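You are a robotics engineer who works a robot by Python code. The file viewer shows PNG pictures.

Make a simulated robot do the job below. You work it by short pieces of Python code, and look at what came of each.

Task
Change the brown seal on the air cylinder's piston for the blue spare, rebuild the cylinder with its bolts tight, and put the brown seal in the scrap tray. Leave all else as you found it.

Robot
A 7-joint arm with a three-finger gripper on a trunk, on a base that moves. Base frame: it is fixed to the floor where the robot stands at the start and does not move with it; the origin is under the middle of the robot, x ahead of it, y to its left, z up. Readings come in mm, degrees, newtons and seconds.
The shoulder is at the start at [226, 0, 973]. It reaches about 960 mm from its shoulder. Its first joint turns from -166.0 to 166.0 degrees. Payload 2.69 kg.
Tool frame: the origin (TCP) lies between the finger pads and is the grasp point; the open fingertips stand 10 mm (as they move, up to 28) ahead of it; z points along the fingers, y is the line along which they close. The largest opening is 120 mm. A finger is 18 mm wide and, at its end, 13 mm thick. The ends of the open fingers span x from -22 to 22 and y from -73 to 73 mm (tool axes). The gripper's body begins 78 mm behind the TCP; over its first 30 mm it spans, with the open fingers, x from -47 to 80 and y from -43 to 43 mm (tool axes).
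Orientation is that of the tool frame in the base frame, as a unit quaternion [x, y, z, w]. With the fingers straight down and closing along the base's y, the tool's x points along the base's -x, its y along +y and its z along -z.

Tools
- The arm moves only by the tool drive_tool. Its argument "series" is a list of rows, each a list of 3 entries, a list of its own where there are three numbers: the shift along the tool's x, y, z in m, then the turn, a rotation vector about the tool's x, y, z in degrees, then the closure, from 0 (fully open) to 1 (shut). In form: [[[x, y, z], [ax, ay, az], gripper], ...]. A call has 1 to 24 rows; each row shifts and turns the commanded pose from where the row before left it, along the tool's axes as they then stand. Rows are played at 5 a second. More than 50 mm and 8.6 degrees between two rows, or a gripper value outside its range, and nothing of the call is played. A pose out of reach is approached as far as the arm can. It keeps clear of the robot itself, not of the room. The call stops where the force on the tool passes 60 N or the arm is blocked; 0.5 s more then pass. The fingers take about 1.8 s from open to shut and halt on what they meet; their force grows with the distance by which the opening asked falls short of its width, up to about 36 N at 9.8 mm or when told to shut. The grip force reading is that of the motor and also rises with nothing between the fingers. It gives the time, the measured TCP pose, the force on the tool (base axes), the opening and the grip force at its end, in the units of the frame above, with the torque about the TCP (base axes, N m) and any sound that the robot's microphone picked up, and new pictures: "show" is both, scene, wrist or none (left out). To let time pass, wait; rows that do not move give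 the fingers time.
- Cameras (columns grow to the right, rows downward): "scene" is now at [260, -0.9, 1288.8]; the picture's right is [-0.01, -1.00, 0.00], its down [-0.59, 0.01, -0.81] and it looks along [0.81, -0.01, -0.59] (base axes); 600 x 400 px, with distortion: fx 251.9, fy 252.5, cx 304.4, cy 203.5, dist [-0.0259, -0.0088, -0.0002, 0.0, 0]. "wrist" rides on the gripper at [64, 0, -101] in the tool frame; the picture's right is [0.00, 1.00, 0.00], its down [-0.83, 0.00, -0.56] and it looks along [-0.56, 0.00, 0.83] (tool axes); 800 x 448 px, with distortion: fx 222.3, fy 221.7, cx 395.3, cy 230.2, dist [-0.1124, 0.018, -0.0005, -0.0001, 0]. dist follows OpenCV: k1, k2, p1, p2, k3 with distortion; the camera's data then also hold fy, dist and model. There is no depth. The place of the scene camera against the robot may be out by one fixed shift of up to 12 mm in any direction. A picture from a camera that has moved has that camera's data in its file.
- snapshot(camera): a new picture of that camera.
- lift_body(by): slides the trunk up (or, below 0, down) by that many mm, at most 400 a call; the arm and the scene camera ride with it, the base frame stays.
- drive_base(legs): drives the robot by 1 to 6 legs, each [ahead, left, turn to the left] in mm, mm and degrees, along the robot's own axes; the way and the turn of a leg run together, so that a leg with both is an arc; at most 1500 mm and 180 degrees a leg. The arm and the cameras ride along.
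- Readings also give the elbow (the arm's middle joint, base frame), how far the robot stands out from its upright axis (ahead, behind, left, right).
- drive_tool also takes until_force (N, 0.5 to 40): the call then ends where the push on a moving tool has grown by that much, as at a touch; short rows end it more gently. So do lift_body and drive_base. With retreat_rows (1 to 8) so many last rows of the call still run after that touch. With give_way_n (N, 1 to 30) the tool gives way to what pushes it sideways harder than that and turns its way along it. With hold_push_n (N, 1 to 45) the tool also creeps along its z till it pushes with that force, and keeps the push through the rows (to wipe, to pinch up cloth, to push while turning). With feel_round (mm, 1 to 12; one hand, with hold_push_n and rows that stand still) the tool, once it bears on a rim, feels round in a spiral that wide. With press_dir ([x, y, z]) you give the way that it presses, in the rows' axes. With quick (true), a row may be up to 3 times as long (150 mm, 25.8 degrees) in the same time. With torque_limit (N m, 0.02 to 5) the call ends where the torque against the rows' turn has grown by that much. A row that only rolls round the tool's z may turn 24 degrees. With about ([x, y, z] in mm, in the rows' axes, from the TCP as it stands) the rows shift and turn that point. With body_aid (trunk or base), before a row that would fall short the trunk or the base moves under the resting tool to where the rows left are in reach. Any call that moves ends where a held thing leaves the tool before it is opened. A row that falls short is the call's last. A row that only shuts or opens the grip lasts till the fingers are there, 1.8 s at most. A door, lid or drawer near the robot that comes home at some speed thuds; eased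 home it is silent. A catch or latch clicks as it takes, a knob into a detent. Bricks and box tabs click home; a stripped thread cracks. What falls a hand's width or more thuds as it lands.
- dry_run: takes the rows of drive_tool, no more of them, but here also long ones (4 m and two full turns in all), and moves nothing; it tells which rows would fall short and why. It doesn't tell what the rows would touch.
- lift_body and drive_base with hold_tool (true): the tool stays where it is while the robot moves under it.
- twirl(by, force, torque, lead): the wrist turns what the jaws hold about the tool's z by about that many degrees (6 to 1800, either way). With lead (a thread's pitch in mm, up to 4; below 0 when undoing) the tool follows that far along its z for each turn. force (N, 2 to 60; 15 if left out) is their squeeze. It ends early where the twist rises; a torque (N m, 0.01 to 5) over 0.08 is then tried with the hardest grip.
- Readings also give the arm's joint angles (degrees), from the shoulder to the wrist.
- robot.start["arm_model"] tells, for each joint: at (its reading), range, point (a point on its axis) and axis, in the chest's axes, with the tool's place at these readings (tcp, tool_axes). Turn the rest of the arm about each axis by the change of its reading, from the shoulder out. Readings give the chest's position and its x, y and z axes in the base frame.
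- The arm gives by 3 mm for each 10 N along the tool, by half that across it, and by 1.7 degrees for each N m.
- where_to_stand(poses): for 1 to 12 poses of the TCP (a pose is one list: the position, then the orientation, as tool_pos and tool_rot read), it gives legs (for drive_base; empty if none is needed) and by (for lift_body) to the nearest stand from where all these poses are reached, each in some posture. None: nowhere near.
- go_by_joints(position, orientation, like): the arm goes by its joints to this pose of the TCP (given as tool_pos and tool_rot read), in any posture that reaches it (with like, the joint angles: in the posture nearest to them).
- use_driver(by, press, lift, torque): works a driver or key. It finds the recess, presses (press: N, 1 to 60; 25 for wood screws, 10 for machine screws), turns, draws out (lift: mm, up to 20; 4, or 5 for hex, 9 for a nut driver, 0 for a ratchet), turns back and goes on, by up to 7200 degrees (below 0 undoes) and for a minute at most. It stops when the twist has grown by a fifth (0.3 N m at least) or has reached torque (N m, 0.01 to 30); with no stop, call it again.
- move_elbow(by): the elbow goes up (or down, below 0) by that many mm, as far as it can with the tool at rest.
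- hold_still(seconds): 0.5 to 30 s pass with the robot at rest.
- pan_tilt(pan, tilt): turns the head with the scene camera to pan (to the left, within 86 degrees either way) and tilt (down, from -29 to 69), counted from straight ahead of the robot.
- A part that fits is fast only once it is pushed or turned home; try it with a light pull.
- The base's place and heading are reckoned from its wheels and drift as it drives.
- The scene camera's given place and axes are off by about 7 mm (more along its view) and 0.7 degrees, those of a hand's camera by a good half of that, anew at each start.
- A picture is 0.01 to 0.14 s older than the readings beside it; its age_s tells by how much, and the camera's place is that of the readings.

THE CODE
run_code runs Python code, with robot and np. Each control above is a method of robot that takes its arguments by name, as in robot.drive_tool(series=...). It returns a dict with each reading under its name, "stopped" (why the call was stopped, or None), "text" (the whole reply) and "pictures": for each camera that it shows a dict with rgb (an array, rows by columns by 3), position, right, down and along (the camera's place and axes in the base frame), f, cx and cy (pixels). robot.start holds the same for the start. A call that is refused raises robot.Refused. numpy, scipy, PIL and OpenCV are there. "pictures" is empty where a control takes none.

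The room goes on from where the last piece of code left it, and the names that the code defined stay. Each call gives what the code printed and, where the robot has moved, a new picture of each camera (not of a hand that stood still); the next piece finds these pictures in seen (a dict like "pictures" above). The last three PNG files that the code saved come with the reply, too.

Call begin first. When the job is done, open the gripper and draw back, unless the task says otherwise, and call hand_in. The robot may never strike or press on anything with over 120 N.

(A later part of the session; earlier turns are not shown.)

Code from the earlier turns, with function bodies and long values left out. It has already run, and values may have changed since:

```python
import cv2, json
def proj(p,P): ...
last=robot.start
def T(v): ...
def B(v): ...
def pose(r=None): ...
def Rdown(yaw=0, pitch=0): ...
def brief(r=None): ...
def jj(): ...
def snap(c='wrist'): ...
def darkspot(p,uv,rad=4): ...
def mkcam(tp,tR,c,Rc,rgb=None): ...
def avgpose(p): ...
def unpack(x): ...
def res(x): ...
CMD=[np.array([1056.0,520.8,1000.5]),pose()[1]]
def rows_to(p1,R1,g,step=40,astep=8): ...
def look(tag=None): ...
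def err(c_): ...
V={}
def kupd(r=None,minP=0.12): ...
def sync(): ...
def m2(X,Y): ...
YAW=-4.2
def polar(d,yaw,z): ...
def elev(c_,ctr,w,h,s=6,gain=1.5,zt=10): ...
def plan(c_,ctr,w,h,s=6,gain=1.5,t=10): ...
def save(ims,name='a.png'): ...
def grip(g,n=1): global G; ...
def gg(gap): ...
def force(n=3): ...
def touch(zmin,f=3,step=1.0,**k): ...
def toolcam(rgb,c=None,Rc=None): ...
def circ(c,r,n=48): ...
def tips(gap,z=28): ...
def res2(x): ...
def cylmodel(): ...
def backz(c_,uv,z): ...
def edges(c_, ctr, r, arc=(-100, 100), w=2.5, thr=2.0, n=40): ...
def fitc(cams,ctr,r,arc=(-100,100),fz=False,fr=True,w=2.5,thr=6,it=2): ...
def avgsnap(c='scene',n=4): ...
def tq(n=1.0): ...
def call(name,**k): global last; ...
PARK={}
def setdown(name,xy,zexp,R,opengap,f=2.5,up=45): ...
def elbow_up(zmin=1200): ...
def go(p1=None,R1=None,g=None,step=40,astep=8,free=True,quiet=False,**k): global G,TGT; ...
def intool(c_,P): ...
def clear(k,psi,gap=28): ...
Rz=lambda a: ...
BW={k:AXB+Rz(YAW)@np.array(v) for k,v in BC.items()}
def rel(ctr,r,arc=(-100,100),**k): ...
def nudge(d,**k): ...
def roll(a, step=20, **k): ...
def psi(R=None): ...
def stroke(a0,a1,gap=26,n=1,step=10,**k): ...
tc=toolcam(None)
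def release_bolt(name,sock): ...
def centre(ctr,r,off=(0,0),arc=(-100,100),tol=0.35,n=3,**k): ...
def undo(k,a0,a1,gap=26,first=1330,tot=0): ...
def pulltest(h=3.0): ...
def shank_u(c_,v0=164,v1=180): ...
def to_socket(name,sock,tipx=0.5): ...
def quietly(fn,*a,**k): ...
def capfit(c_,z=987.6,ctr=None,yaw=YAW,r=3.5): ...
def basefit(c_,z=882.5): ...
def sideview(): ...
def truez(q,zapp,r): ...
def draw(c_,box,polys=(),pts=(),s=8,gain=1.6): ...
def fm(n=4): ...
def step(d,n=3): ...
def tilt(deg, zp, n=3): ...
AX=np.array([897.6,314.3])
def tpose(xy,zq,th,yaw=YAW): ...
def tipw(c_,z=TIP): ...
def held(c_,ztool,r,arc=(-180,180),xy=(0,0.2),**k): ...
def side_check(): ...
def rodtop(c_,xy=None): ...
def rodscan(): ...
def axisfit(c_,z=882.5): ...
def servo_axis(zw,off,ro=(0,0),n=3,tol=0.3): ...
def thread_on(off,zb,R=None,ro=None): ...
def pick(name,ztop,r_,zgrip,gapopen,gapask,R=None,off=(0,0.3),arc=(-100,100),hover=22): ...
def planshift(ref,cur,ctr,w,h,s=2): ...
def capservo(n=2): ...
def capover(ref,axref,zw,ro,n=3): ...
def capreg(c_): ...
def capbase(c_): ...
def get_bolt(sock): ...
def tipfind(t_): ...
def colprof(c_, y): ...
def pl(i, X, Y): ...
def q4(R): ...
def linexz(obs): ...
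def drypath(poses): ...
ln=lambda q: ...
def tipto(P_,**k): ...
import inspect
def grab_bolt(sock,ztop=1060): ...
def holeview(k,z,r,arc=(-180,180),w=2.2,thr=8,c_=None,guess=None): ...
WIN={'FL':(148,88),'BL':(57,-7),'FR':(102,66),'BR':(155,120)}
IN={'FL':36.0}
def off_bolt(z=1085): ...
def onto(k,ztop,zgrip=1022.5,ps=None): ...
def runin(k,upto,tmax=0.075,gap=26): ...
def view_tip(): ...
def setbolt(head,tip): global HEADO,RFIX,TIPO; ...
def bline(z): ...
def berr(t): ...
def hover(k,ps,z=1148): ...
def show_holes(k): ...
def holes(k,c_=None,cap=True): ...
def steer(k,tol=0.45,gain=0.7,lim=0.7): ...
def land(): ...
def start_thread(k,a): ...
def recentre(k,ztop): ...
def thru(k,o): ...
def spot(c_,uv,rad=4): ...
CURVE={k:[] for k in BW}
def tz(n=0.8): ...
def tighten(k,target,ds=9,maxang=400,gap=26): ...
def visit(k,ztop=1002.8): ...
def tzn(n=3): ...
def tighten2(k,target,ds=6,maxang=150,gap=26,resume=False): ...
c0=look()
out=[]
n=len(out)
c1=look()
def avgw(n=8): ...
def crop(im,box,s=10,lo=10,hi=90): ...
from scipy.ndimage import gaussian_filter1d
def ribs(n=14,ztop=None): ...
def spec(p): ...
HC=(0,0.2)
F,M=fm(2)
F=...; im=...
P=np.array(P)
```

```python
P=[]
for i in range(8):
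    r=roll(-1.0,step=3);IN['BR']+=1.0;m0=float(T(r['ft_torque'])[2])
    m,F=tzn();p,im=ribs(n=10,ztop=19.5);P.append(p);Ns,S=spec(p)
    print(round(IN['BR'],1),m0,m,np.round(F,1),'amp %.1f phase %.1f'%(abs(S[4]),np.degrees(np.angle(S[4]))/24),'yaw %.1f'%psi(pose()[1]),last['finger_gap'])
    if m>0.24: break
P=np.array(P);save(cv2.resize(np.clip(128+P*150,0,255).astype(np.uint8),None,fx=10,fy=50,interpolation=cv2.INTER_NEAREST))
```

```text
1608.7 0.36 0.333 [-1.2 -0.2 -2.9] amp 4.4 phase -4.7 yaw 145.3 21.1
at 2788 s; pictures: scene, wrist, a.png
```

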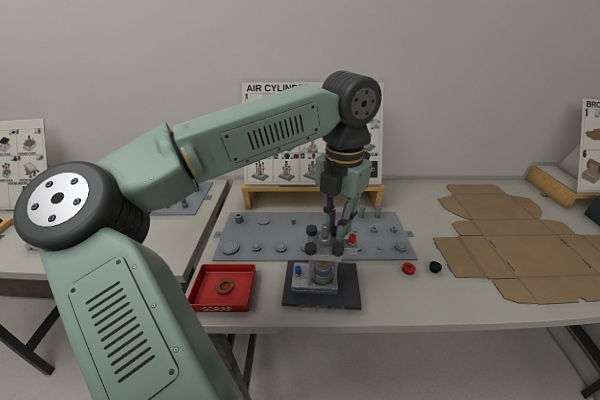

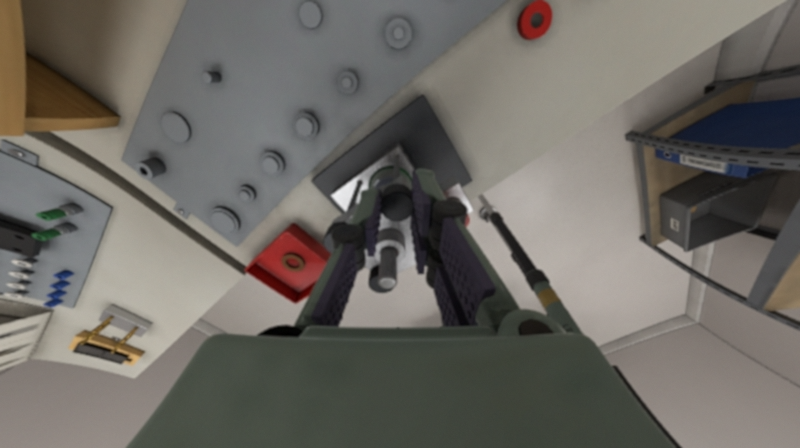

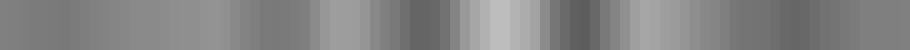

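```python
TIGHT={'BR':(IN['BR'],0.34)}
def finish(k,gap=26,maxang=330):
    a0,a1=WIN[k];start=IN[k];log=[];hist=[]
    while IN[k]-start<maxang:
        grip(gg(gap))
        if last['elbow'][2]<1150: elbow_up(1190)
        r=roll(a0-psi())
        if r['stopped'] or np.linalg.norm(T(r['ft_force']))>4: print('odd at return',r['text']);print(log);return False
        grip(1.0);F,M=fm(2)
        if np.linalg.norm(F[:2])>2.5: step(np.r_[np.clip(0.2*F[:2],-0.8,0.8),0],1)
        log.append('|');m=0
        while psi()-a1>0.5:
            lev=np.mean(hist[-6:]) if len(hist)>=3 else 0.1
            d=min(psi()-a1,1.0 if m>0.16 else 1.6 if lev>0.085 else 3.0)
            r=roll(-d,step=3);IN[k]+=d;m=float(T(r['ft_torque'])[2]);F=T(r['ft_force']);hist.append(m);CURVE[k].append((IN[k],m))
            if len(hist)%6==0: log.append((round(IN[k]),round(float(np.mean(hist[-6:])),3)))
            if r['stopped'] or np.linalg.norm(F)>15 or abs(last['finger_gap']-20.8)>1.5: print('odd',r['text']);print(log);return False
            if m>=0.19:
                m2,F=tzn(2);log.append(('hi',round(IN[k],1),m,m2));m=m2
                if m2>=0.225: print(log);print('F',F,'psi',psi(),'gap',last['finger_gap']);TIGHT[k]=(IN[k],m2);return True
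    print(log);return False
c_=visit('FL',1002.5)
if c_: finish('FL');brief()
print(TIGHT)
```

```text
centre (array([ 873.57,  341.5 , 1002.5 ]), 10.74, 0.07, 40) tool [ 1.22 -0.26 41.44]
  centre (array([ 874.23,  341.71, 1002.5 ]), 10.81, 0.09, 40) tool [ 0.01  0.19 41.41]
  centre (array([ 874.32,  342.14, 1002.5 ]), 10.46, 0.07, 39) tool [ 0.34  0.56 20.11]
  centre (array([ 873.98,  341.99, 1002.5 ]), 10.5, 0.08, 40) tool [-0.55  0.23 20.07]
  centre (array([ 874.25,  342.06, 1002.5 ]), 10.47, 0.07, 39) tool [ 0.53  0.58 18.84]
   j [-63.8, 111.5, 65.6, 118.8, 58.9, 99.0, 3.9] elbow [ 683.99  641.52 1180.9 ] trunk [-613.0, 1.0]
['|', ('hi', np.float64(1525.6), 0.28, 0.125), ('hi', np.float64(1527.2), 0.25, 0.135), ('hi', np.float64(1528.8), 0.37, 0.12), ('hi', np.float64(1530.4), 0.36, 0.16), ('hi', np.float64(1532.0), 0.37, 0.12), (1534, 0.327), ('hi', np.float64(1533.6), 0.33, 0.2), ('hi', np.float64(1534.6), 0.34, 0.145), ('hi', np.float64(1536.2), 0.39, 0.16), ('hi', np.float64(1537.8), 0.38, 0.21), ('hi', np.float64(1538.8), 0.32, 0.13), (1542, 0.323), ('hi', np.float64(1542.0), 0.35, 0.16), ('hi', np.float64(1543.6), 0.3, 0.155), ('hi', np.float64(1545.2), 0.34, 0.175), ('hi', np.float64(1546.2), 0.32, 0.115), ('hi', np.float64(1547.8), 0.38, 0.175), ('hi', np.float64(1548.8), 0.31, 0.145), (1550, 0.335), ('hi', np.float64(1550.4), 0.36, 0.15), ('hi', np.float64(1552.0), 0.37, 0.145), ('hi', np.float64(1553.6), 0.38, 0.17), ('hi', np.float64(1554.6), 0.34, 0.165), ('hi', np.float64(1555.6), 0.23, 0.16), ('hi', np.float64(1557.2), 0.25, 0.12), (1559, 0.303), ('hi', np.float64(1558.8), 0.25, 0.15), ('hi', np.float64(1560.4), 0.3, 0.11), ('hi', np.float64(1562.0), 0.25, 0.16), ('hi', np.float64(1563.6), 0.27, 0.115), ('hi', np.float64(1565.2), 0.3, 0.12), ('hi',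 np.float64(1566.8), 0.21, 0.11), (1568, 0.275), ('hi', np.float64(1568.4), 0.32, 0.145), ('hi', np.float64(1571.0), 0.21, 0.135), ('hi', np.float64(1572.6), 0.23, 0.11), ('hi', np.float64(1574.2), 0.2, 0.155), ('hi', np.float64(1575.8), 0.21, 0.145), (1577, 0.212), ('hi', np.float64(1577.4), 0.24, 0.17), ('hi', np.float64(1578.4), 0.26, 0.135), ('hi', np.float64(1580.0), 0.28, 0.14), ('hi', np.float64(1581.6), 0.24, 0.16), ('hi', np.float64(1583.2), 0.35, 0.16), ('hi', np.float64(1584.0), 0.35, 0.155), '|', (1586, 0.297), ('hi', np.float64(1585.6), 0.3, 0.145), ('hi', np.float64(1587.2), 0.33, 0.16), ('hi', np.float64(1588.8), 0.43, 0.175), ('hi', np.float64(1589.8), 0.39, 0.185), ('hi', np.float64(1590.8), 0.4, 0.17), ('hi', np.float64(1591.8), 0.33, 0.165), (1593, 0.377), ('hi', np.float64(1592.8), 0.38, 0.18), ('hi', np.float64(1593.8), 0.34, 0.15), ('hi', np.float64(1595.4), 0.39, 0.185), ('hi', np.float64(1596.4), 0.21, 0.15), ('hi', np.float64(1598.0), 0.34, 0.22), ('hi', np.float64(1599.0), 0.35, 0.18), (1600, 0.333), ('hi', np.float64(1600.0), 0.37, 0.155), ('hi', np.float64(1601.6), 0.38, 0.175), ('hi', np.float64(1602.6), 0.35, 0.15), ('hi', np.float64(1604.2), 0.39, 0.18), ('hi', np.float64(1605.2), 0.34, 0.16), ('hi', np.float64(1606.8), 0.41, 0.145), (1608, 0.38), ('hi', np.float64(1608.4), 0.41, 0.165), ('hi', np.float64(1609.4), 0.4, 0.195), ('hi', np.float64(1610.4), 0.39, 0.215), ('hi', np.float64(1611.4), 0.39, 0.205), ('hi', np.float64(1612.4), 0.41, 0.185), ('hi', np.float64(1613.4), 0.42, 0.165), (1614, 0.39), ('hi', np.float64(1614.4), 0.33, 0.185), ('hi', np.float64(1615.4), 0.24, 0.115), ('hi', np.float64(1617.0), 0.24, 0.17), ('hi', np.float64(1618.0), 0.25, 0.125), ('hi', np.float64(1619.6), 0.27, 0.175), ('hi', np.float64(1620.6), 0.35, 0.175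), (1622, 0.278), ('hi', np.float64(1621.6), 0.32, 0.155), ('hi', np.float64(1623.2), 0.29, 0.15), ('hi', np.float64(1624.8), 0.29, 0.15), ('hi', np.float64(1626.4), 0.29, 0.185), ('hi', np.float64(1627.4), 0.25, 0.15), ('hi', np.float64(1629.0), 0.29, 0.185), (1630, 0.292), ('hi', np.float64(1630.0), 0.34, 0.16), ('hi', np.float64(1631.6), 0.21, 0.125), ('hi', np.float64(1633.2), 0.22, 0.15), ('hi', np.float64(1634.8), 0.2, 0.14), ('hi', np.float64(1636.4), 0.26, 0.14), ('hi', np.float64(1638.0), 0.27, 0.145), (1640, 0.245), ('hi', np.float64(1639.6), 0.31, 0.14), ('hi', np.float64(1641.2), 0.28, 0.15), ('hi', np.float64(1642.8), 0.35, 0.195), ('hi', np.float64(1643.8), 0.35, 0.175), '|', ('hi', np.float64(1645.4), 0.34, 0.195), ('hi', np.float64(1646.4), 0.27, 0.195), (1647, 0.32), ('hi', np.float64(1647.4), 0.33, 0.16), ('hi', np.float64(1649.0), 0.35, 0.245)]
F [0.32 2.98 0.25] psi 142.79999141891443 gap 20.7
t 2944.8 pos [ 873.9   341.29 1022.7 ] z [-0.002, 0.002, -1.0] yaw 138.7 F [ 0.24  2.63 -0.3 ] T [0.05 0.02 0.18] gap 20.7 gf 36.1 stop None
{'BR': (np.float64(1608.7499957168739), 0.34), 'FL': (np.float64(1649.000004656173), 0.245)}
at 2945 s; pictures: scene, wrist
```

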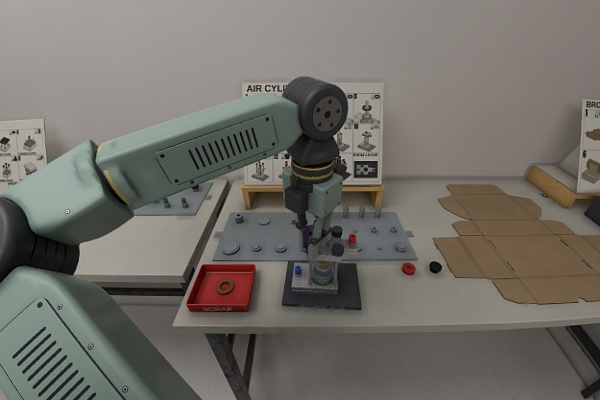

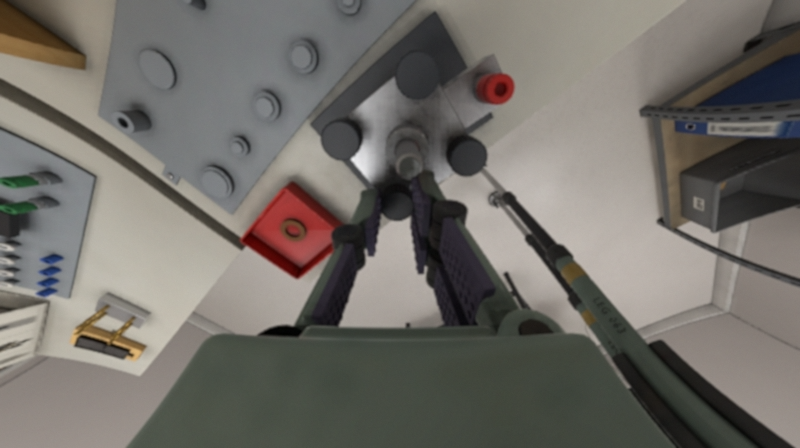

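```python
def ribtest(k,steps,n=16,ztop=None):
    P=[];ztop=pose()[0][2]-1002.4 if ztop is None else ztop
    for d in steps:
        m0=None
        if d: r=roll(-d,step=3);IN[k]+=d;m0=float(T(r['ft_torque'])[2])
        m,F=tzn(2);p,im=ribs(n=n,ztop=ztop);P.append(p);Ns,S=spec(p)
        print(round(IN[k],1),m0,m,np.round(F,1),'amp %.1f phase %.1f'%(abs(S[4]),np.degrees(np.angle(S[4]))/24),'yaw %.1f'%psi(pose()[1]),last['finger_gap'])
        if m0 and m0>0.45: break
    P=np.array(P);save([cv2.resize(np.clip(128+P*150,0,255).astype(np.uint8),None,fx=8,fy=60,interpolation=cv2.INTER_NEAREST),crop(im,(372,175,422,228),8,5,60)])
ribtest('FL',[0,2,2,2,2,2])
```

```text
1649.0 None 0.14 [ 0.5  3.3 -0.3] amp 15.1 phase -3.6 yaw 142.8 20.7
1651.0 0.45 0.245 [ 0.9  3.5 -0.2] amp 14.9 phase -3.4 yaw 141.2 20.7
1653.0 0.44 0.22 [0.4 0.  0.2] amp 9.4 phase -3.3 yaw 138.8 20.7
1655.0 0.43 0.22 [ 0.2 -0.5 -0. ] amp 5.0 phase -2.0 yaw 137.2 20.7
1657.0 0.35 0.215 [ 0.9 -0.8  0.2] amp 10.4 phase 0.8 yaw 134.8 20.7
1659.0 0.38 0.215 [-0.7 -0.1  0. ] amp 14.4 phase 1.5 yaw 133.1 20.7
Traceback (most recent call last):
  File "code165", line 11, in <module>
    ribtest('FL',[0,2,2,2,2,2])
    ~~~~~~~^^^^^^^^^^^^^^^^^^^^
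  File "code165", line 10, in ribtest
    P=np.array(P);save([cv2.resize(np.clip(128+P*150,0,255).astype(np.uint8),None,fx=8,fy=60,interpolation=cv2.INTER_NEAREST),crop(im,(372,175,422,228),8,5,60)])
                  ~~~~^^^^^^^^^^^^^^^^^^^^^^^^^^^^^^^^^^^^^^^^^^^^^^^^^^^^^^^^^^^^^^^^^^^^^^^^^^^^^^^^^^^^^^^^^^^^^^^^^^^^^^^^^^^^^^^^^^^^^^^^^^^^^^^^^^^^^^^^^^^
  File "code17", line 20, in save
    h=max(i.shape[0] for i in ims);ims=np.hstack([np.pad(i,((0,h-i.shape[0]),(0,2),(0,0))) for i in ims])
                                                  ~~~~~~^^^^^^^^^^^^^^^^^^^^^^^^^^^^^^^^^^
ValueError: operands could not be broadcast together with remapped shapes [original->remapped]: (3,2)  and requested shape (2,2)
at 2953 s; pictures: scene, wrist
```

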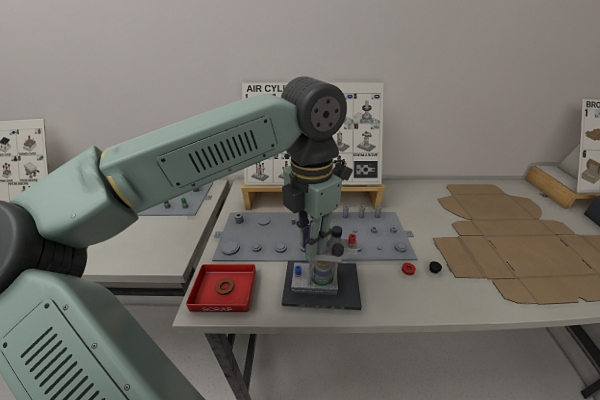

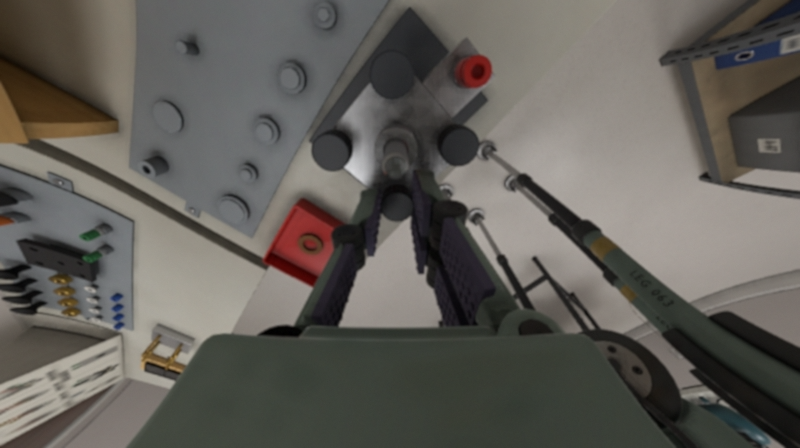

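```python
def ribs_open(k,ztop=1002.4,n=20):
    global HC
    c_=look();im=avgw(n);c_['rgb']=im
    f=fitc(c_,[*CMD[0][:2],ztop],10.5,arc=(-100,100),fr=False);t=intool(c_,f[0]);HC=t[:2]
    g=im.mean(2).astype(np.float32);a=np.radians(np.linspace(-45,45,91));pr=[]
    for dz in np.linspace(4,10,7):
        uv=proj(tc,np.c_[HC[0]+10.5*np.cos(a),HC[1]+10.5*np.sin(a),0*a+t[2]+dz]).astype(np.float32)
        pr.append(cv2.remap(g,uv[None,:,0],uv[None,:,1],cv2.INTER_CUBIC)[0])
    p=np.mean(pr,0);p=p-gaussian_filter1d(p,5,mode='nearest');p*=np.hanning(len(p))**0.5;Ns,S=spec(p)
    ph=np.degrees(np.angle(S[4]))/24
    print('  head',t,'amp %.1f phase %.1f'%(abs(S[4]),ph),'psi %.1f'%psi(c_['tR']),'N',Ns[np.abs(S).argmax()]);return p,im
def ribview(P,im): save([np.repeat(cv2.resize(np.clip(128+np.array(P)*150,0,255).astype(np.uint8),None,fx=8,fy=60,interpolation=cv2.INTER_NEAREST)[...,None],3,2),crop(im,(372,175,422,228),8,5,60)])
P=[]
grip(gg(26),2);roll(135-psi())
p,im=ribs_open('FL');P.append(p)
roll(-4,step=2);p,im=ribs_open('FL');P.append(p);roll(4,step=2)   # control: hand turned 4 deg, head untouched
p,im=ribs_open('FL');P.append(p)
for j in range(2):
    grip(1.0);ms=[]
    for i in range(4):
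        r=roll(-1.5,step=3);IN['FL']+=1.5;ms.append((float(T(r['ft_torque'])[2]),tz(0.5)[0]))
    print(ms);grip(gg(26),2);roll(135-psi(),step=3);p,im=ribs_open('FL');P.append(p)
ribview(P,im)
```

```text
head [ 0.59 -0.02 19.23] amp 16.2 phase 0.3 psi 134.6 N 23
  head [ 0.35  0.18 19.57] amp 12.9 phase 5.8 psi 130.8 N 23
  head [-0.58 -0.61 19.85] amp 6.6 phase 1.1 psi 135.0 N 25
[(0.24, 0.21), (0.28, 0.18), (0.43, 0.25), (0.2, 0.17)]
  head [ 0.11  0.24 19.19] amp 11.2 phase -2.9 psi 134.6 N 25
[(0.33, 0.25), (0.4, 0.19), (0.39, 0.29), (0.37, 0.21)]
  head [-0.4   0.25 19.65] amp 15.7 phase -3.5 psi 134.9 N 23
at 2970 s; pictures: scene, wrist, a.png
```

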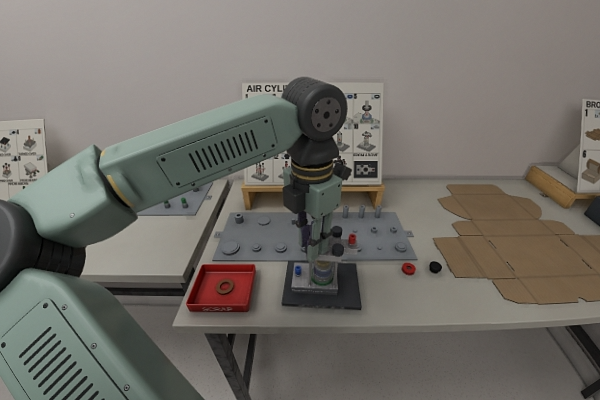

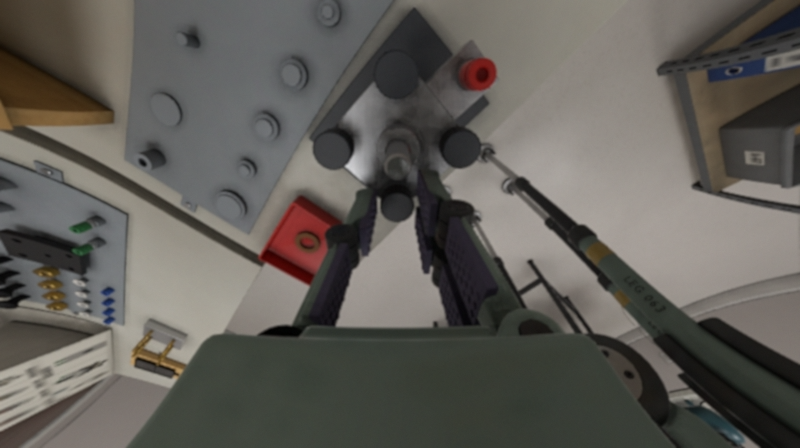

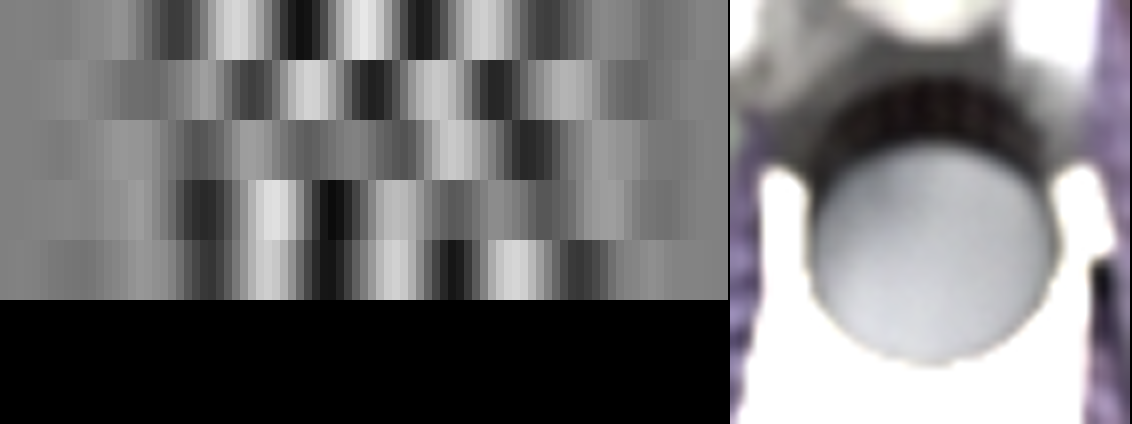

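```python
def finish(k,gap=26,maxang=260,lim=0.27):
    a0,a1=WIN[k];start=IN[k];log=[];hi=0
    while IN[k]-start<maxang:
        grip(gg(gap))
        if last['elbow'][2]<1150: elbow_up(1190)
        r=roll(a0-psi())
        if r['stopped'] or np.linalg.norm(T(r['ft_force']))>4: print('odd at return',r['text']);print(log);return False
        grip(1.0);F,M=fm(2)
        if np.linalg.norm(F[:2])>2.5: step(np.r_[np.clip(0.2*F[:2],-0.8,0.8),0],1)
        log.append('|%d'%IN[k])
        while psi()-a1>0.5:
            d=min(psi()-a1,1.5 if hi else 2.0)
            r=roll(-d,step=3);IN[k]+=d;m=float(T(r['ft_torque'])[2]);F=T(r['ft_force']);log.append(m)
            if r['stopped'] or np.linalg.norm(F)>15 or abs(last['finger_gap']-20.8)>1.5: print('odd',r['text']);print(log);return False
            hi=hi+1 if m>=lim else 0
            if m>=0.19: log.append(('h',tz(0.5)[0]))
            if hi>=3 or m>0.46: print(log);print('F',F,'psi',psi(),'gap',last['finger_gap']);TIGHT[k]=(IN[k],m);return True
    print(log);return False
c_=visit('FR',1002.5)
if c_: finish('FR');brief()
print(TIGHT)
```

```text
centre (array([ 870.4 ,  289.86, 1002.5 ]), 10.69, 0.12, 40) tool [ 1.18 -0.95 41.28]
  centre (array([ 870.19,  290.05, 1002.5 ]), 10.77, 0.1, 40) tool [ 0.76  0.2  40.82]
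  centre (array([ 870.5 ,  289.02, 1002.5 ]), 10.7, 0.15, 40) tool [-0.44 -0.39 19.48]
  centre (array([ 870.84,  289.82, 1002.5 ]), 10.51, 0.1, 39) tool [-0.73  0.49 19.9 ]
  centre (array([ 870.64,  289.44, 1002.5 ]), 10.74, 0.1, 38) tool [ 0.41  0.33 20.1 ]
   j [-55.0, 111.1, 65.5, 118.4, 59.6, 99.7, 29.6] elbow [ 727.83  610.58 1179.2 ] trunk [-613.0, 1.0]
['|1449', 0.1, 0.11, 0.1, 0.12, 0.1, 0.14, 0.16, 0.14, 0.12, 0.13, 0.11, 0.16, 0.13, 0.13, 0.13, 0.17, 0.14, 0.16, '|1485', 0.18, 0.18, 0.22, ('h', 0.05), 0.18, 0.16, 0.2, ('h', 0.05), 0.2, ('h', 0.05), 0.21, ('h', 0.08), 0.22, ('h', 0.1), 0.22, ('h', 0.08), 0.25, ('h', 0.09), 0.24, ('h', 0.07), 0.26, ('h', 0.09), 0.22, ('h', 0.09), 0.25, ('h', 0.08), 0.23, ('h', 0.06), 0.23, ('h', 0.09), 0.27, ('h', 0.11), '|1520', 0.21, ('h', 0.12), 0.2, ('h', 0.17), 0.24, ('h', 0.1), 0.1, 0.29, ('h', 0.11), 0.28, ('h', 0.08), 0.25, ('h', 0.1), 0.29, ('h', 0.11), 0.26, ('h', 0.13), 0.29, ('h', 0.11), 0.25, ('h', 0.15), 0.31, ('h', 0.13), 0.31, ('h', 0.12), 0.27, ('h', 0.1)]
F [-0.91  1.37 -0.5 ] psi 77.49999978716534 gap 21.0
t 3029.0 pos [ 869.67  289.72 1022.6 ] z [-0.001, -0.001, -1.0] yaw 73.4 F [0.47 0.48 0.3 ] T [0.06 0.04 0.1 ] gap 21.0 gf 35.8 stop None
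{'BR': (np.float64(1608.7499957168739), 0.34), 'FL': (np.float64(1649.000004656173), 0.245), 'FR': (np.float64(1545.4999999588167), 0.27)}
at 3029 s; pictures: scene, wrist
```

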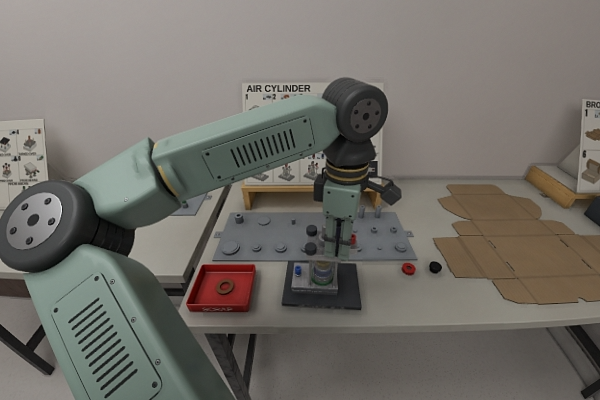

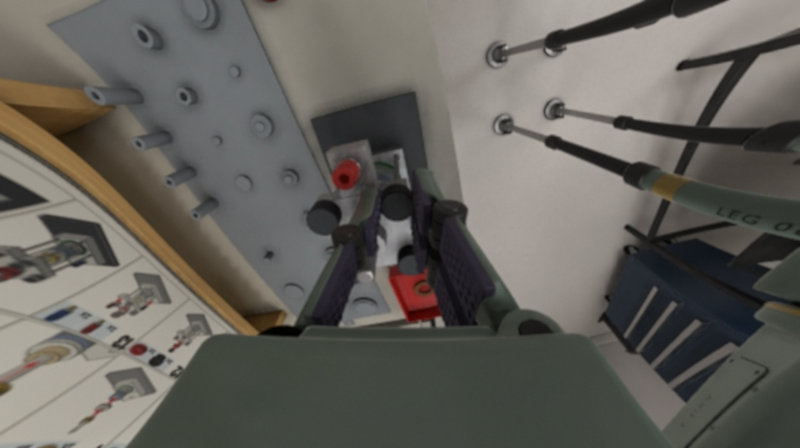

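```python
def finish(k,gap=26,maxang=110,resume=False,d0=1.75):
    a0,a1=WIN[k];start=IN[k];log=[]
    while IN[k]-start<maxang:
        if not resume:
            grip(gg(gap))
            if last['elbow'][2]<1150: elbow_up(1190)
            r=roll(a0-psi())
            if r['stopped'] or np.linalg.norm(T(r['ft_force']))>4: print('odd at return',r['text']);print(*log);return False
            grip(1.0);F,M=fm(2)
            if np.linalg.norm(F[:2])>2.5: step(np.r_[np.clip(0.2*F[:2],-0.8,0.8),0],1)
        resume=False;log.append('\n|%d'%IN[k])
        while psi()-a1>0.5 and IN[k]-start<maxang:
            d=min(psi()-a1,d0)
            r=roll(-d,step=3);IN[k]+=d;m=float(T(r['ft_torque'])[2]);F=T(r['ft_force']);h=tz(0.5)[0];log.append('%d/%d'%(round(m*100),round(h*100)))
            if r['stopped'] or np.linalg.norm(F)>15 or abs(last['finger_gap']-20.8)>1.5: print('odd',r['text']);print(*log);return False
            if h>=0.22:
                hs=[tz(1.0)[0] for i in range(3)];log.append(str(hs))
                if np.mean(hs[1:])>=0.2 or m>0.55: print(*log);print('F',F,'psi',psi(),'gap',last['finger_gap']);TIGHT[k]=(IN[k],hs[-1]);return True
    print(*log);return False
print(finish('FR',resume=True));brief();print(IN)
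```

```text
|1545 8/6 17/10 20/11 12/5 23/12 30/11 27/12 
|1556 27/15 1/-6 17/7 24/11 22/11 32/14 30/13 33/12 34/13 34/16 36/12 36/12 37/15 40/15 38/20 42/18 38/19 43/17 44/16 42/15 37/21 
|1592 12/6 17/8 37/16 32/15 39/20 40/20 37/12 41/21 39/20 35/20 27/18 23/15 25/15 26/15 30/15 33/16 22/15 29/18 28/19 30/16 30/16 
|1628 21/13 22/14 25/14 29/16 31/8 19/12 19/13 22/13 26/16 28/19 32/20 29/20 36/23 [0.13, 0.16, 0.11] 44/36 [0.39, 0.41, 0.38]
F [-0.52  0.56 -1.  ] psi 77.49999978716531 gap 20.9
True
t 3106.0 pos [ 870.75  289.68 1022.7 ] z [0.003, -0.003, -1.0] yaw 73.8 F [0.15 0.48 0.7 ] T [-0.02  0.02  0.38] gap 20.9 gf 36.4 stop None
{'FL': np.float64(1671.000004656173), 'BR': np.float64(1608.7499957168739), 'BL': np.float64(1415.0), 'FR': np.float64(1653.4999998965084)}
at 3106 s; pictures: scene, wrist
```

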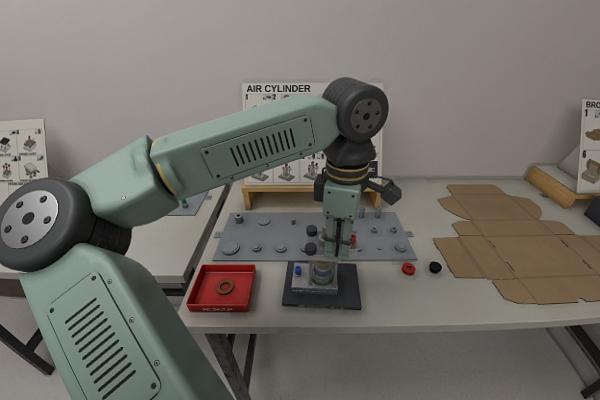

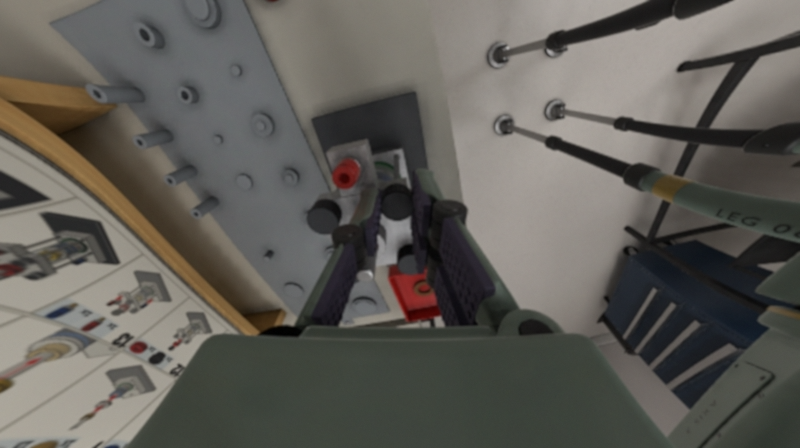

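```python
c_=visit('BL',1002.5)
if c_:
    grip(gg(26));roll(56-psi());grip(1.0);r=roll(-60,step=4);IN['BL']+=60;print(T(r['ft_torque']),T(r['ft_force']))
    print(finish('BL',maxang=240));brief();print(IN)
```

```text
centre (array([ 925.87,  337.83, 1002.5 ]), 10.71, 0.13, 40) tool [ 0.44 -0.38 41.37]
  centre (array([ 925.78,  337.76, 1002.5 ]), 10.76, 0.15, 40) tool [ 0.54 -0.41 41.37]
  centre (array([ 925.89,  337.83, 1002.5 ]), 10.37, 0.07, 40) tool [-1.02  0.59 20.02]
  centre (array([ 924.75,  337.44, 1002.5 ]), 10.4, 0.07, 40) tool [ 0.81  0.13 19.19]
  centre (array([ 925.48,  338.46, 1002.5 ]), 10.36, 0.06, 40) tool [-0.92  0.59 19.83]
   j [-58.0, 112.4, 70.6, 109.7, 62.1, 99.2, 100.6] elbow [ 713.35  618.82 1185.5 ] trunk [-613.0, 1.0]
[-0.07  0.01  0.13] [-2.47  0.08  0.1 ]

|1475 14/6 16/8 17/6 16/1 17/7 18/3 15/13 23/6 24/4 18/8 19/10 19/10 25/10 20/10 23/15 23/9 24/7 22/6 24/9 25/8 19/7 29/7 27/14 27/10 29/10 31/13 36/40 [0.36, 0.31, 0.27]
F [-0.1 -1.2  0. ] psi 8.749999796371938 gap 21.0
True
t 3158.6 pos [ 924.93  337.4  1022.4 ] z [-0.002, 0.002, -1.0] yaw 4.7 F [-0.73  0.27 -0.5 ] T [-0.07 -0.07  0.27] gap 21.0 gf 35.3 stop None
{'FL': np.float64(1671.000004656173), 'BR': np.float64(1608.7499957168739), 'BL': np.float64(1522.25), 'FR': np.float64(1653.4999998965084)}
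at 3159 s; pictures: scene, wrist
```

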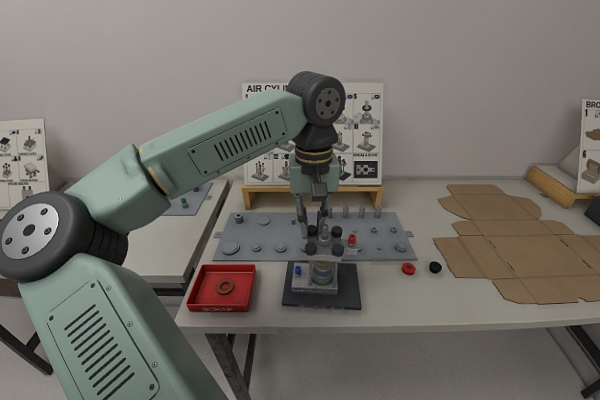

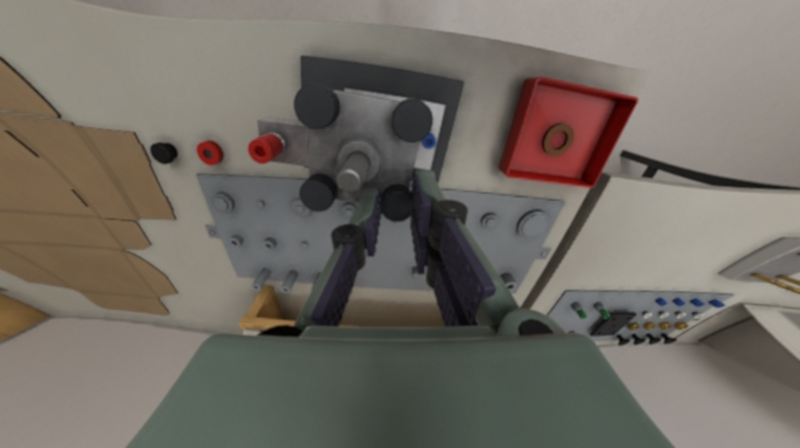

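```python
for i in range(4):
    r=roll(-1.2,step=3);IN['BL']+=1.2;print(float(T(r['ft_torque'])[2]),[tz(0.7)[0] for j in range(3)],last['finger_gap'])
    if T(r['ft_torque'])[2]>0.5: break
c_=visit('FL',1002.5)
if c_:
    nudge([0,0,-1.5]);print(pose()[0])
    print(finish('FL',maxang=120));brief();print(IN)
```

```text
0.43 [0.38, 0.38, 0.31] 21.0
0.41 [0.35, 0.33, 0.31] 21.0
0.38 [0.4, 0.33, 0.34] 20.9
0.19 [0.13, 0.16, 0.15] 20.5
  centre (array([ 874.69,  341.72, 1002.5 ]), 10.76, 0.11, 40) tool [ 1.84 -0.74 41.79]
  centre (array([ 874.63,  341.49, 1002.5 ]), 10.71, 0.08, 40) tool [ 0.23 -0.08 40.97]
  centre (array([ 874.15,  342.14, 1002.5 ]), 10.46, 0.07, 38) tool [ 0.12  0.61 19.01]
   j [-64.4, 113.9, 66.7, 118.5, 57.8, 97.4, 5.3] elbow [ 678.01  636.54 1191.  ] trunk [-613.0, 1.0]
[ 874.19  341.07 1020.1 ]

|1671 19/14 26/15 29/17 27/19 34/21 27/17 1/-4 10/9 32/17 36/17 36/21 31/23 [0.21, 0.13, 0.11] 32/26 [0.11, 0.09, 0.11] 38/22 [0.15, 0.09, 0.11] 33/19 33/13 17/12 27/15 23/19 28/19 29/21 27/13 31/19 7/8 15/16 21/18 21/15 29/19 31/23 [0.16, 0.12, 0.1] 30/21 41/24 [0.16, 0.15, 0.11] 38/22 [0.14, 0.11, 0.14] 36/24 [0.13, 0.11, 0.11] 34/23 [0.19, 0.15, 0.09] 29/27 [0.15, 0.15, 0.14] 
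|1731 10/11 20/13 32/21 22/18 28/16 27/20 25/20 29/19 26/19 33/16 29/16 10/9 19/14 24/19 23/22 [0.15, 0.1, 0.12] 28/20 31/25 [0.16, 0.1, 0.14] 39/21 37/22 [0.08, 0.16, 0.13] 31/23 [0.12, 0.12, 0.12] 29/20 31/21 33/21 39/24 [0.14, 0.13, 0.14] 21/17 25/17 26/18 23/24 [0.14, 0.13, 0.14] 28/23 [0.17, 0.15, 0.13] 32/32 [0.28, 0.26, 0.24]
F [-3.47  1.42  0.  ] psi 95.49999970263008 gap 21.3
True
t 3302.3 pos [ 874.97  341.56 1021.3 ] z [-0.007, 0.005, -1.0] yaw 91.7 F [-4.19  0.74  1.2 ] T [0.   0.05 0.24] gap 21.3 gf 36.0 stop None
{'FL': np.float64(1783.50001072085), 'BR': np.float64(1608.7499957168739), 'BL': np.float64(1527.0500000000002), 'FR': np.float64(1653.4999998965084)}
at 3302 s; pictures: scene, wrist
```

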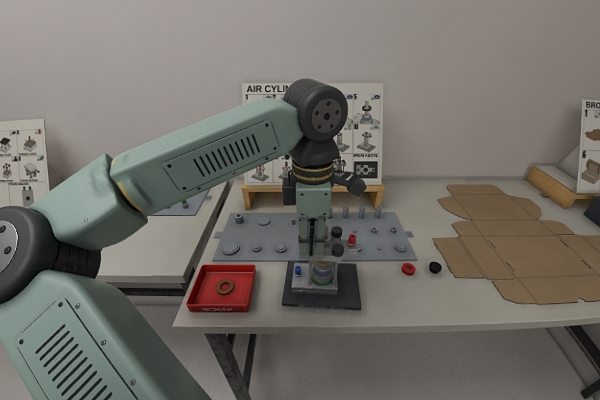

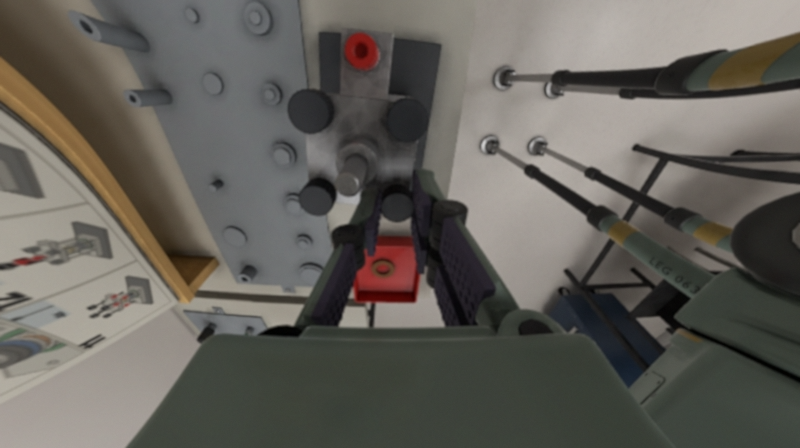

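```python
step([-0.7,0.2,0],1)
for i in range(6):
    r=roll(-1.2,step=3);IN['FL']+=1.2;print(float(T(r['ft_torque'])[2]),[tz(0.7)[0] for j in range(3)],last['finger_gap'],T(last['ft_force']))
    if T(r['ft_torque'])[2]>0.5: break
```

```text
0.26 [0.22, 0.22, 0.2] 21.3 [-1.15  0.86  0.4 ]
0.07 [0.06, 0.01, 0.06] 20.9 [ 0.23  1.14 -0.1 ]
0.21 [0.18, 0.18, 0.22] 20.9 [ 0.03  0.22 -0.5 ]
0.22 [0.17, 0.15, 0.13] 20.9 [ 0.71  2.8  -0.2 ]
0.15 [0.13, 0.15, 0.17] 20.9 [-0.59  2.87 -0.3 ]
0.11 [0.11, 0.08, 0.1] 20.9 [-0.16  3.44 -0.5 ]
at 3318 s; pictures: scene, wrist
```

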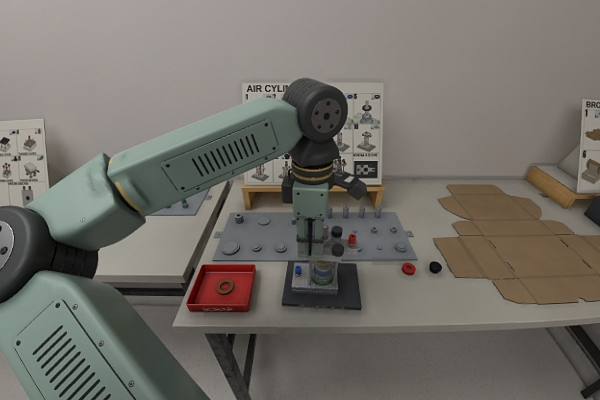

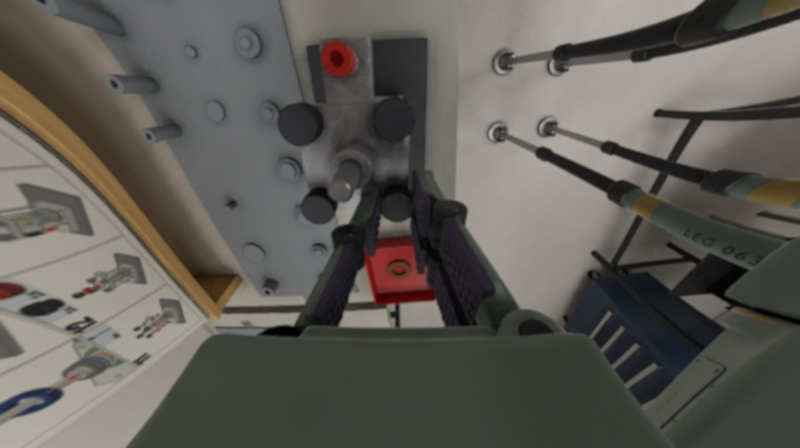

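```python
def recheck(k,n=14):
    grip(gg(26));roll(WIN[k][0]-4-psi());grip(1.0);out=[];cnt=0
    for i in range(n):
        r=roll(-1.2,step=3);IN[k]+=1.2;m=float(T(r['ft_torque'])[2]);hs=[tz(0.7)[0] for j in range(2)];out.append((m,hs))
        if hs[1]>=0.2: cnt+=1
        if cnt>=2 or m>0.42: break
    print(k,out)
c_=visit('BR',1002.4)
if c_: recheck('BR')
brief()
```

```text
centre (array([ 922.15,  286.69, 1002.4 ]), 10.6, 0.1, 40) tool [ 2.13 -0.4  42.35]
  centre (array([ 923.38,  287.09, 1002.4 ]), 10.62, 0.08, 40) tool [-0.4   0.29 42.04]
  centre (array([ 922.35,  286.1 , 1002.4 ]), 10.26, 0.12, 39) tool [-0.97  0.36 19.83]
  centre (array([ 921.73,  287.44, 1002.4 ]), 10.33, 0.1, 40) tool [-0.19  0.36 20.82]
   j [-51.3, 114.2, 71.9, 109.1, 60.9, 97.8, -16.9] elbow [ 738.98  589.28 1193.7 ] trunk [-612.0, 1.0]
BR [(0.21, [0.09, 0.09]), (0.26, [0.25, 0.27]), (0.33, [0.3, 0.27])]
t 3338.4 pos [ 922.35  285.67 1023.3 ] z [-0.002, -0.002, -1.0] yaw 143.6 F [-0.74 -0.9   0.7 ] T [-0.01 -0.01  0.27] gap 20.2 gf 35.9 stop None
at 3338 s; pictures: scene, wrist
```

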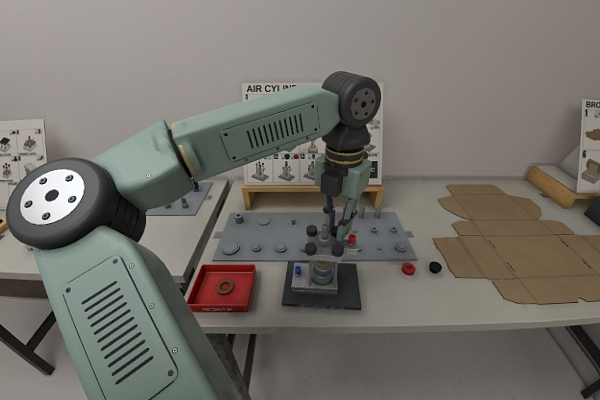

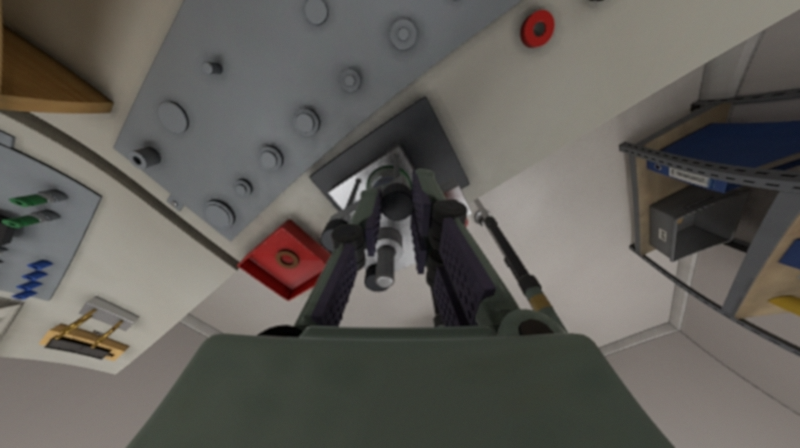

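```python
r=off_bolt(1090);go([*AX,1090],Rdown(65));go([*AX,1090],Rdown(YAW));brief();jj()
print({k:list(v.keys()) for k,v in PARK.items()})
for k in PARK: print(k,PARK[k]['xy'],PARK[k]['z'],round(psi(PARK[k]['R']),1),PARK[k]['held']['gap'])
print(list(V.keys()))
for k in ['s1','s2']:
    c=V[k];print(k,c.get('tp'),np.round(c['tR'],2) if 'tR' in c else None,c['position'])
save([elev(V['s1'],[*AX,960],130,220,s=4),elev(V['s2'],[*AX,960],130,220,s=4)])
```

```text
t 3346.8 pos [ 896.69  313.18 1091.  ] z [-0.002, 0.002, -1.0] yaw -4.5 F [ 0.27  0.73 -0.1 ] T [ 0.03 -0.03 -0.02] gap 25.7 gf 0.0 stop None
   j [-52.2, 110.7, 58.9, 106.4, 59.2, 111.3, 118.5] elbow [ 734.08  601.33 1178.8 ] trunk [-612.0, 1.0]
{'knob': ['xy', 'z', 'R', 'held', 'open', 'above'], 'ring': ['xy', 'z', 'R', 'held', 'open', 'above'], 'cap': ['xy', 'z', 'R', 'held', 'open', 'above'], 'tube': ['xy', 'z', 'R', 'held', 'open', 'above'], 'yellow': ['xy', 'z', 'R', 'held', 'open', 'above'], 'brass': ['xy', 'z', 'R', 'held', 'open', 'above']}
knob [940.  30.] 880.3 0.0 26.8
ring [940.  95.] 884.6 0.0 29.8
cap [865. 165.] 883.4 89.4 67.9
tube [1073.  530.] 946.3 0.0 47.1
yellow [940. 160.] 878.1 0.0 29.2
brass [875.  30.] 884.0 0.0 22.7
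['top', 'top2', 'top90', 'top90b', 's1', 's2']
s1 [840.88 281.86 999.62] [[-0.71 -0.5   0.5 ]
 [-0.41  0.87  0.29]
 [-0.58 -0.   -0.82]] [ 741.28  224.99 1047.68]
s2 [839.03 287.93 970.88] [[-0.76 -0.38  0.53]
 [-0.31  0.92  0.22]
 [-0.57  0.   -0.82]] [ 733.58  243.91 1019.95]
at 3347 s; pictures: scene, wrist, a.png
```

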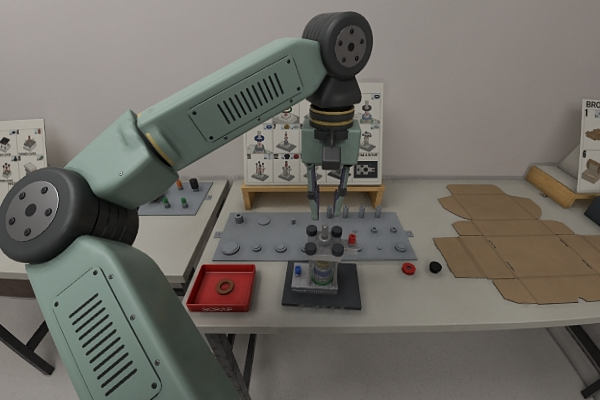

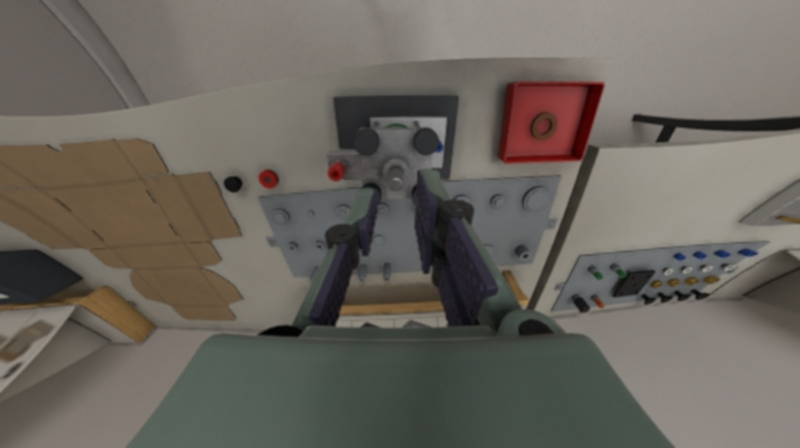

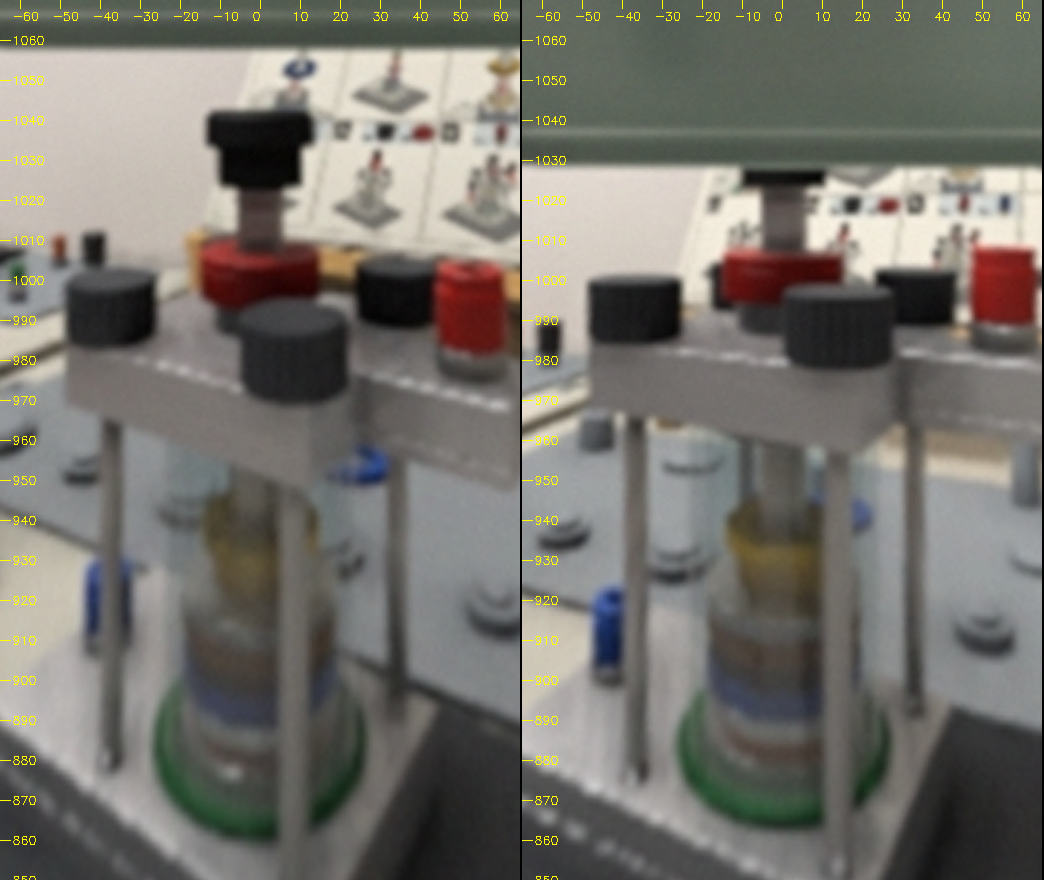

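```python
outs=[]
for z in [1090,1080]:
    go([*AX,z],Rdown(YAW),g=gg(40));c_=look();f=rodtop(c_);hs=[fitc(c_,[*BW[k],1002.4],10.5,arc=(-180,180)) for k in ['FL','FR']]
    print('rod',f,'heads',[(h[0],h[1],h[2]) for h in hs]);outs.append(c_)
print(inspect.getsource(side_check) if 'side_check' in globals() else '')
c_,h,zr=pick('ring',861.5,15,885.8,42,15)
print(zr);brief()
save([draw(outs[1],(350,120,445,230),s=5,gain=1.4),draw(c_,(350,150,445,240),s=5,gain=1.4),draw(h,(350,150,445,240),s=5,gain=1.4)])
```

```text
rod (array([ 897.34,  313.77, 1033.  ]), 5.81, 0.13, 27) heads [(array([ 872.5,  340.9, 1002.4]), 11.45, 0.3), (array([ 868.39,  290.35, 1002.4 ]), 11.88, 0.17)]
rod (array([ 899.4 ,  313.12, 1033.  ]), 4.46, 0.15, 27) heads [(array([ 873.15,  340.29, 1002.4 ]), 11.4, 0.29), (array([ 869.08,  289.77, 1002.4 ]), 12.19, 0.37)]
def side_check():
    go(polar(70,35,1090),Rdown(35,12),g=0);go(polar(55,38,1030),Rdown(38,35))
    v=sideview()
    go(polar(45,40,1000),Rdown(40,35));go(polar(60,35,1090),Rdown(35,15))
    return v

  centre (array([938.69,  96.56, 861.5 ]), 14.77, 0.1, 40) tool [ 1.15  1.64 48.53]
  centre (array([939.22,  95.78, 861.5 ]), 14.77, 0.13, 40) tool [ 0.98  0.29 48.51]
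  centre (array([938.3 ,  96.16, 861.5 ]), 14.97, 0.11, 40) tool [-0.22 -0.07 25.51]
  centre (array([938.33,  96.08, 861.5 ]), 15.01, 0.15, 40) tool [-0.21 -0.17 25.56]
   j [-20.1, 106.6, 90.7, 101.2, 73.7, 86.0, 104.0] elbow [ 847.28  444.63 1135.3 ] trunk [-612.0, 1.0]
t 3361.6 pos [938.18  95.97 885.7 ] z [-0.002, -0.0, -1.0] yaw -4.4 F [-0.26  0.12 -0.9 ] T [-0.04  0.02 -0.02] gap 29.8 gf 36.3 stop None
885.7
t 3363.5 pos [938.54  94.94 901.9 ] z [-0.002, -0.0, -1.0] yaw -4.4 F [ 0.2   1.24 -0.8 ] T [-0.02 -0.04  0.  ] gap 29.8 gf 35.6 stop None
at 3364 s; pictures: scene, wrist, a.png
```

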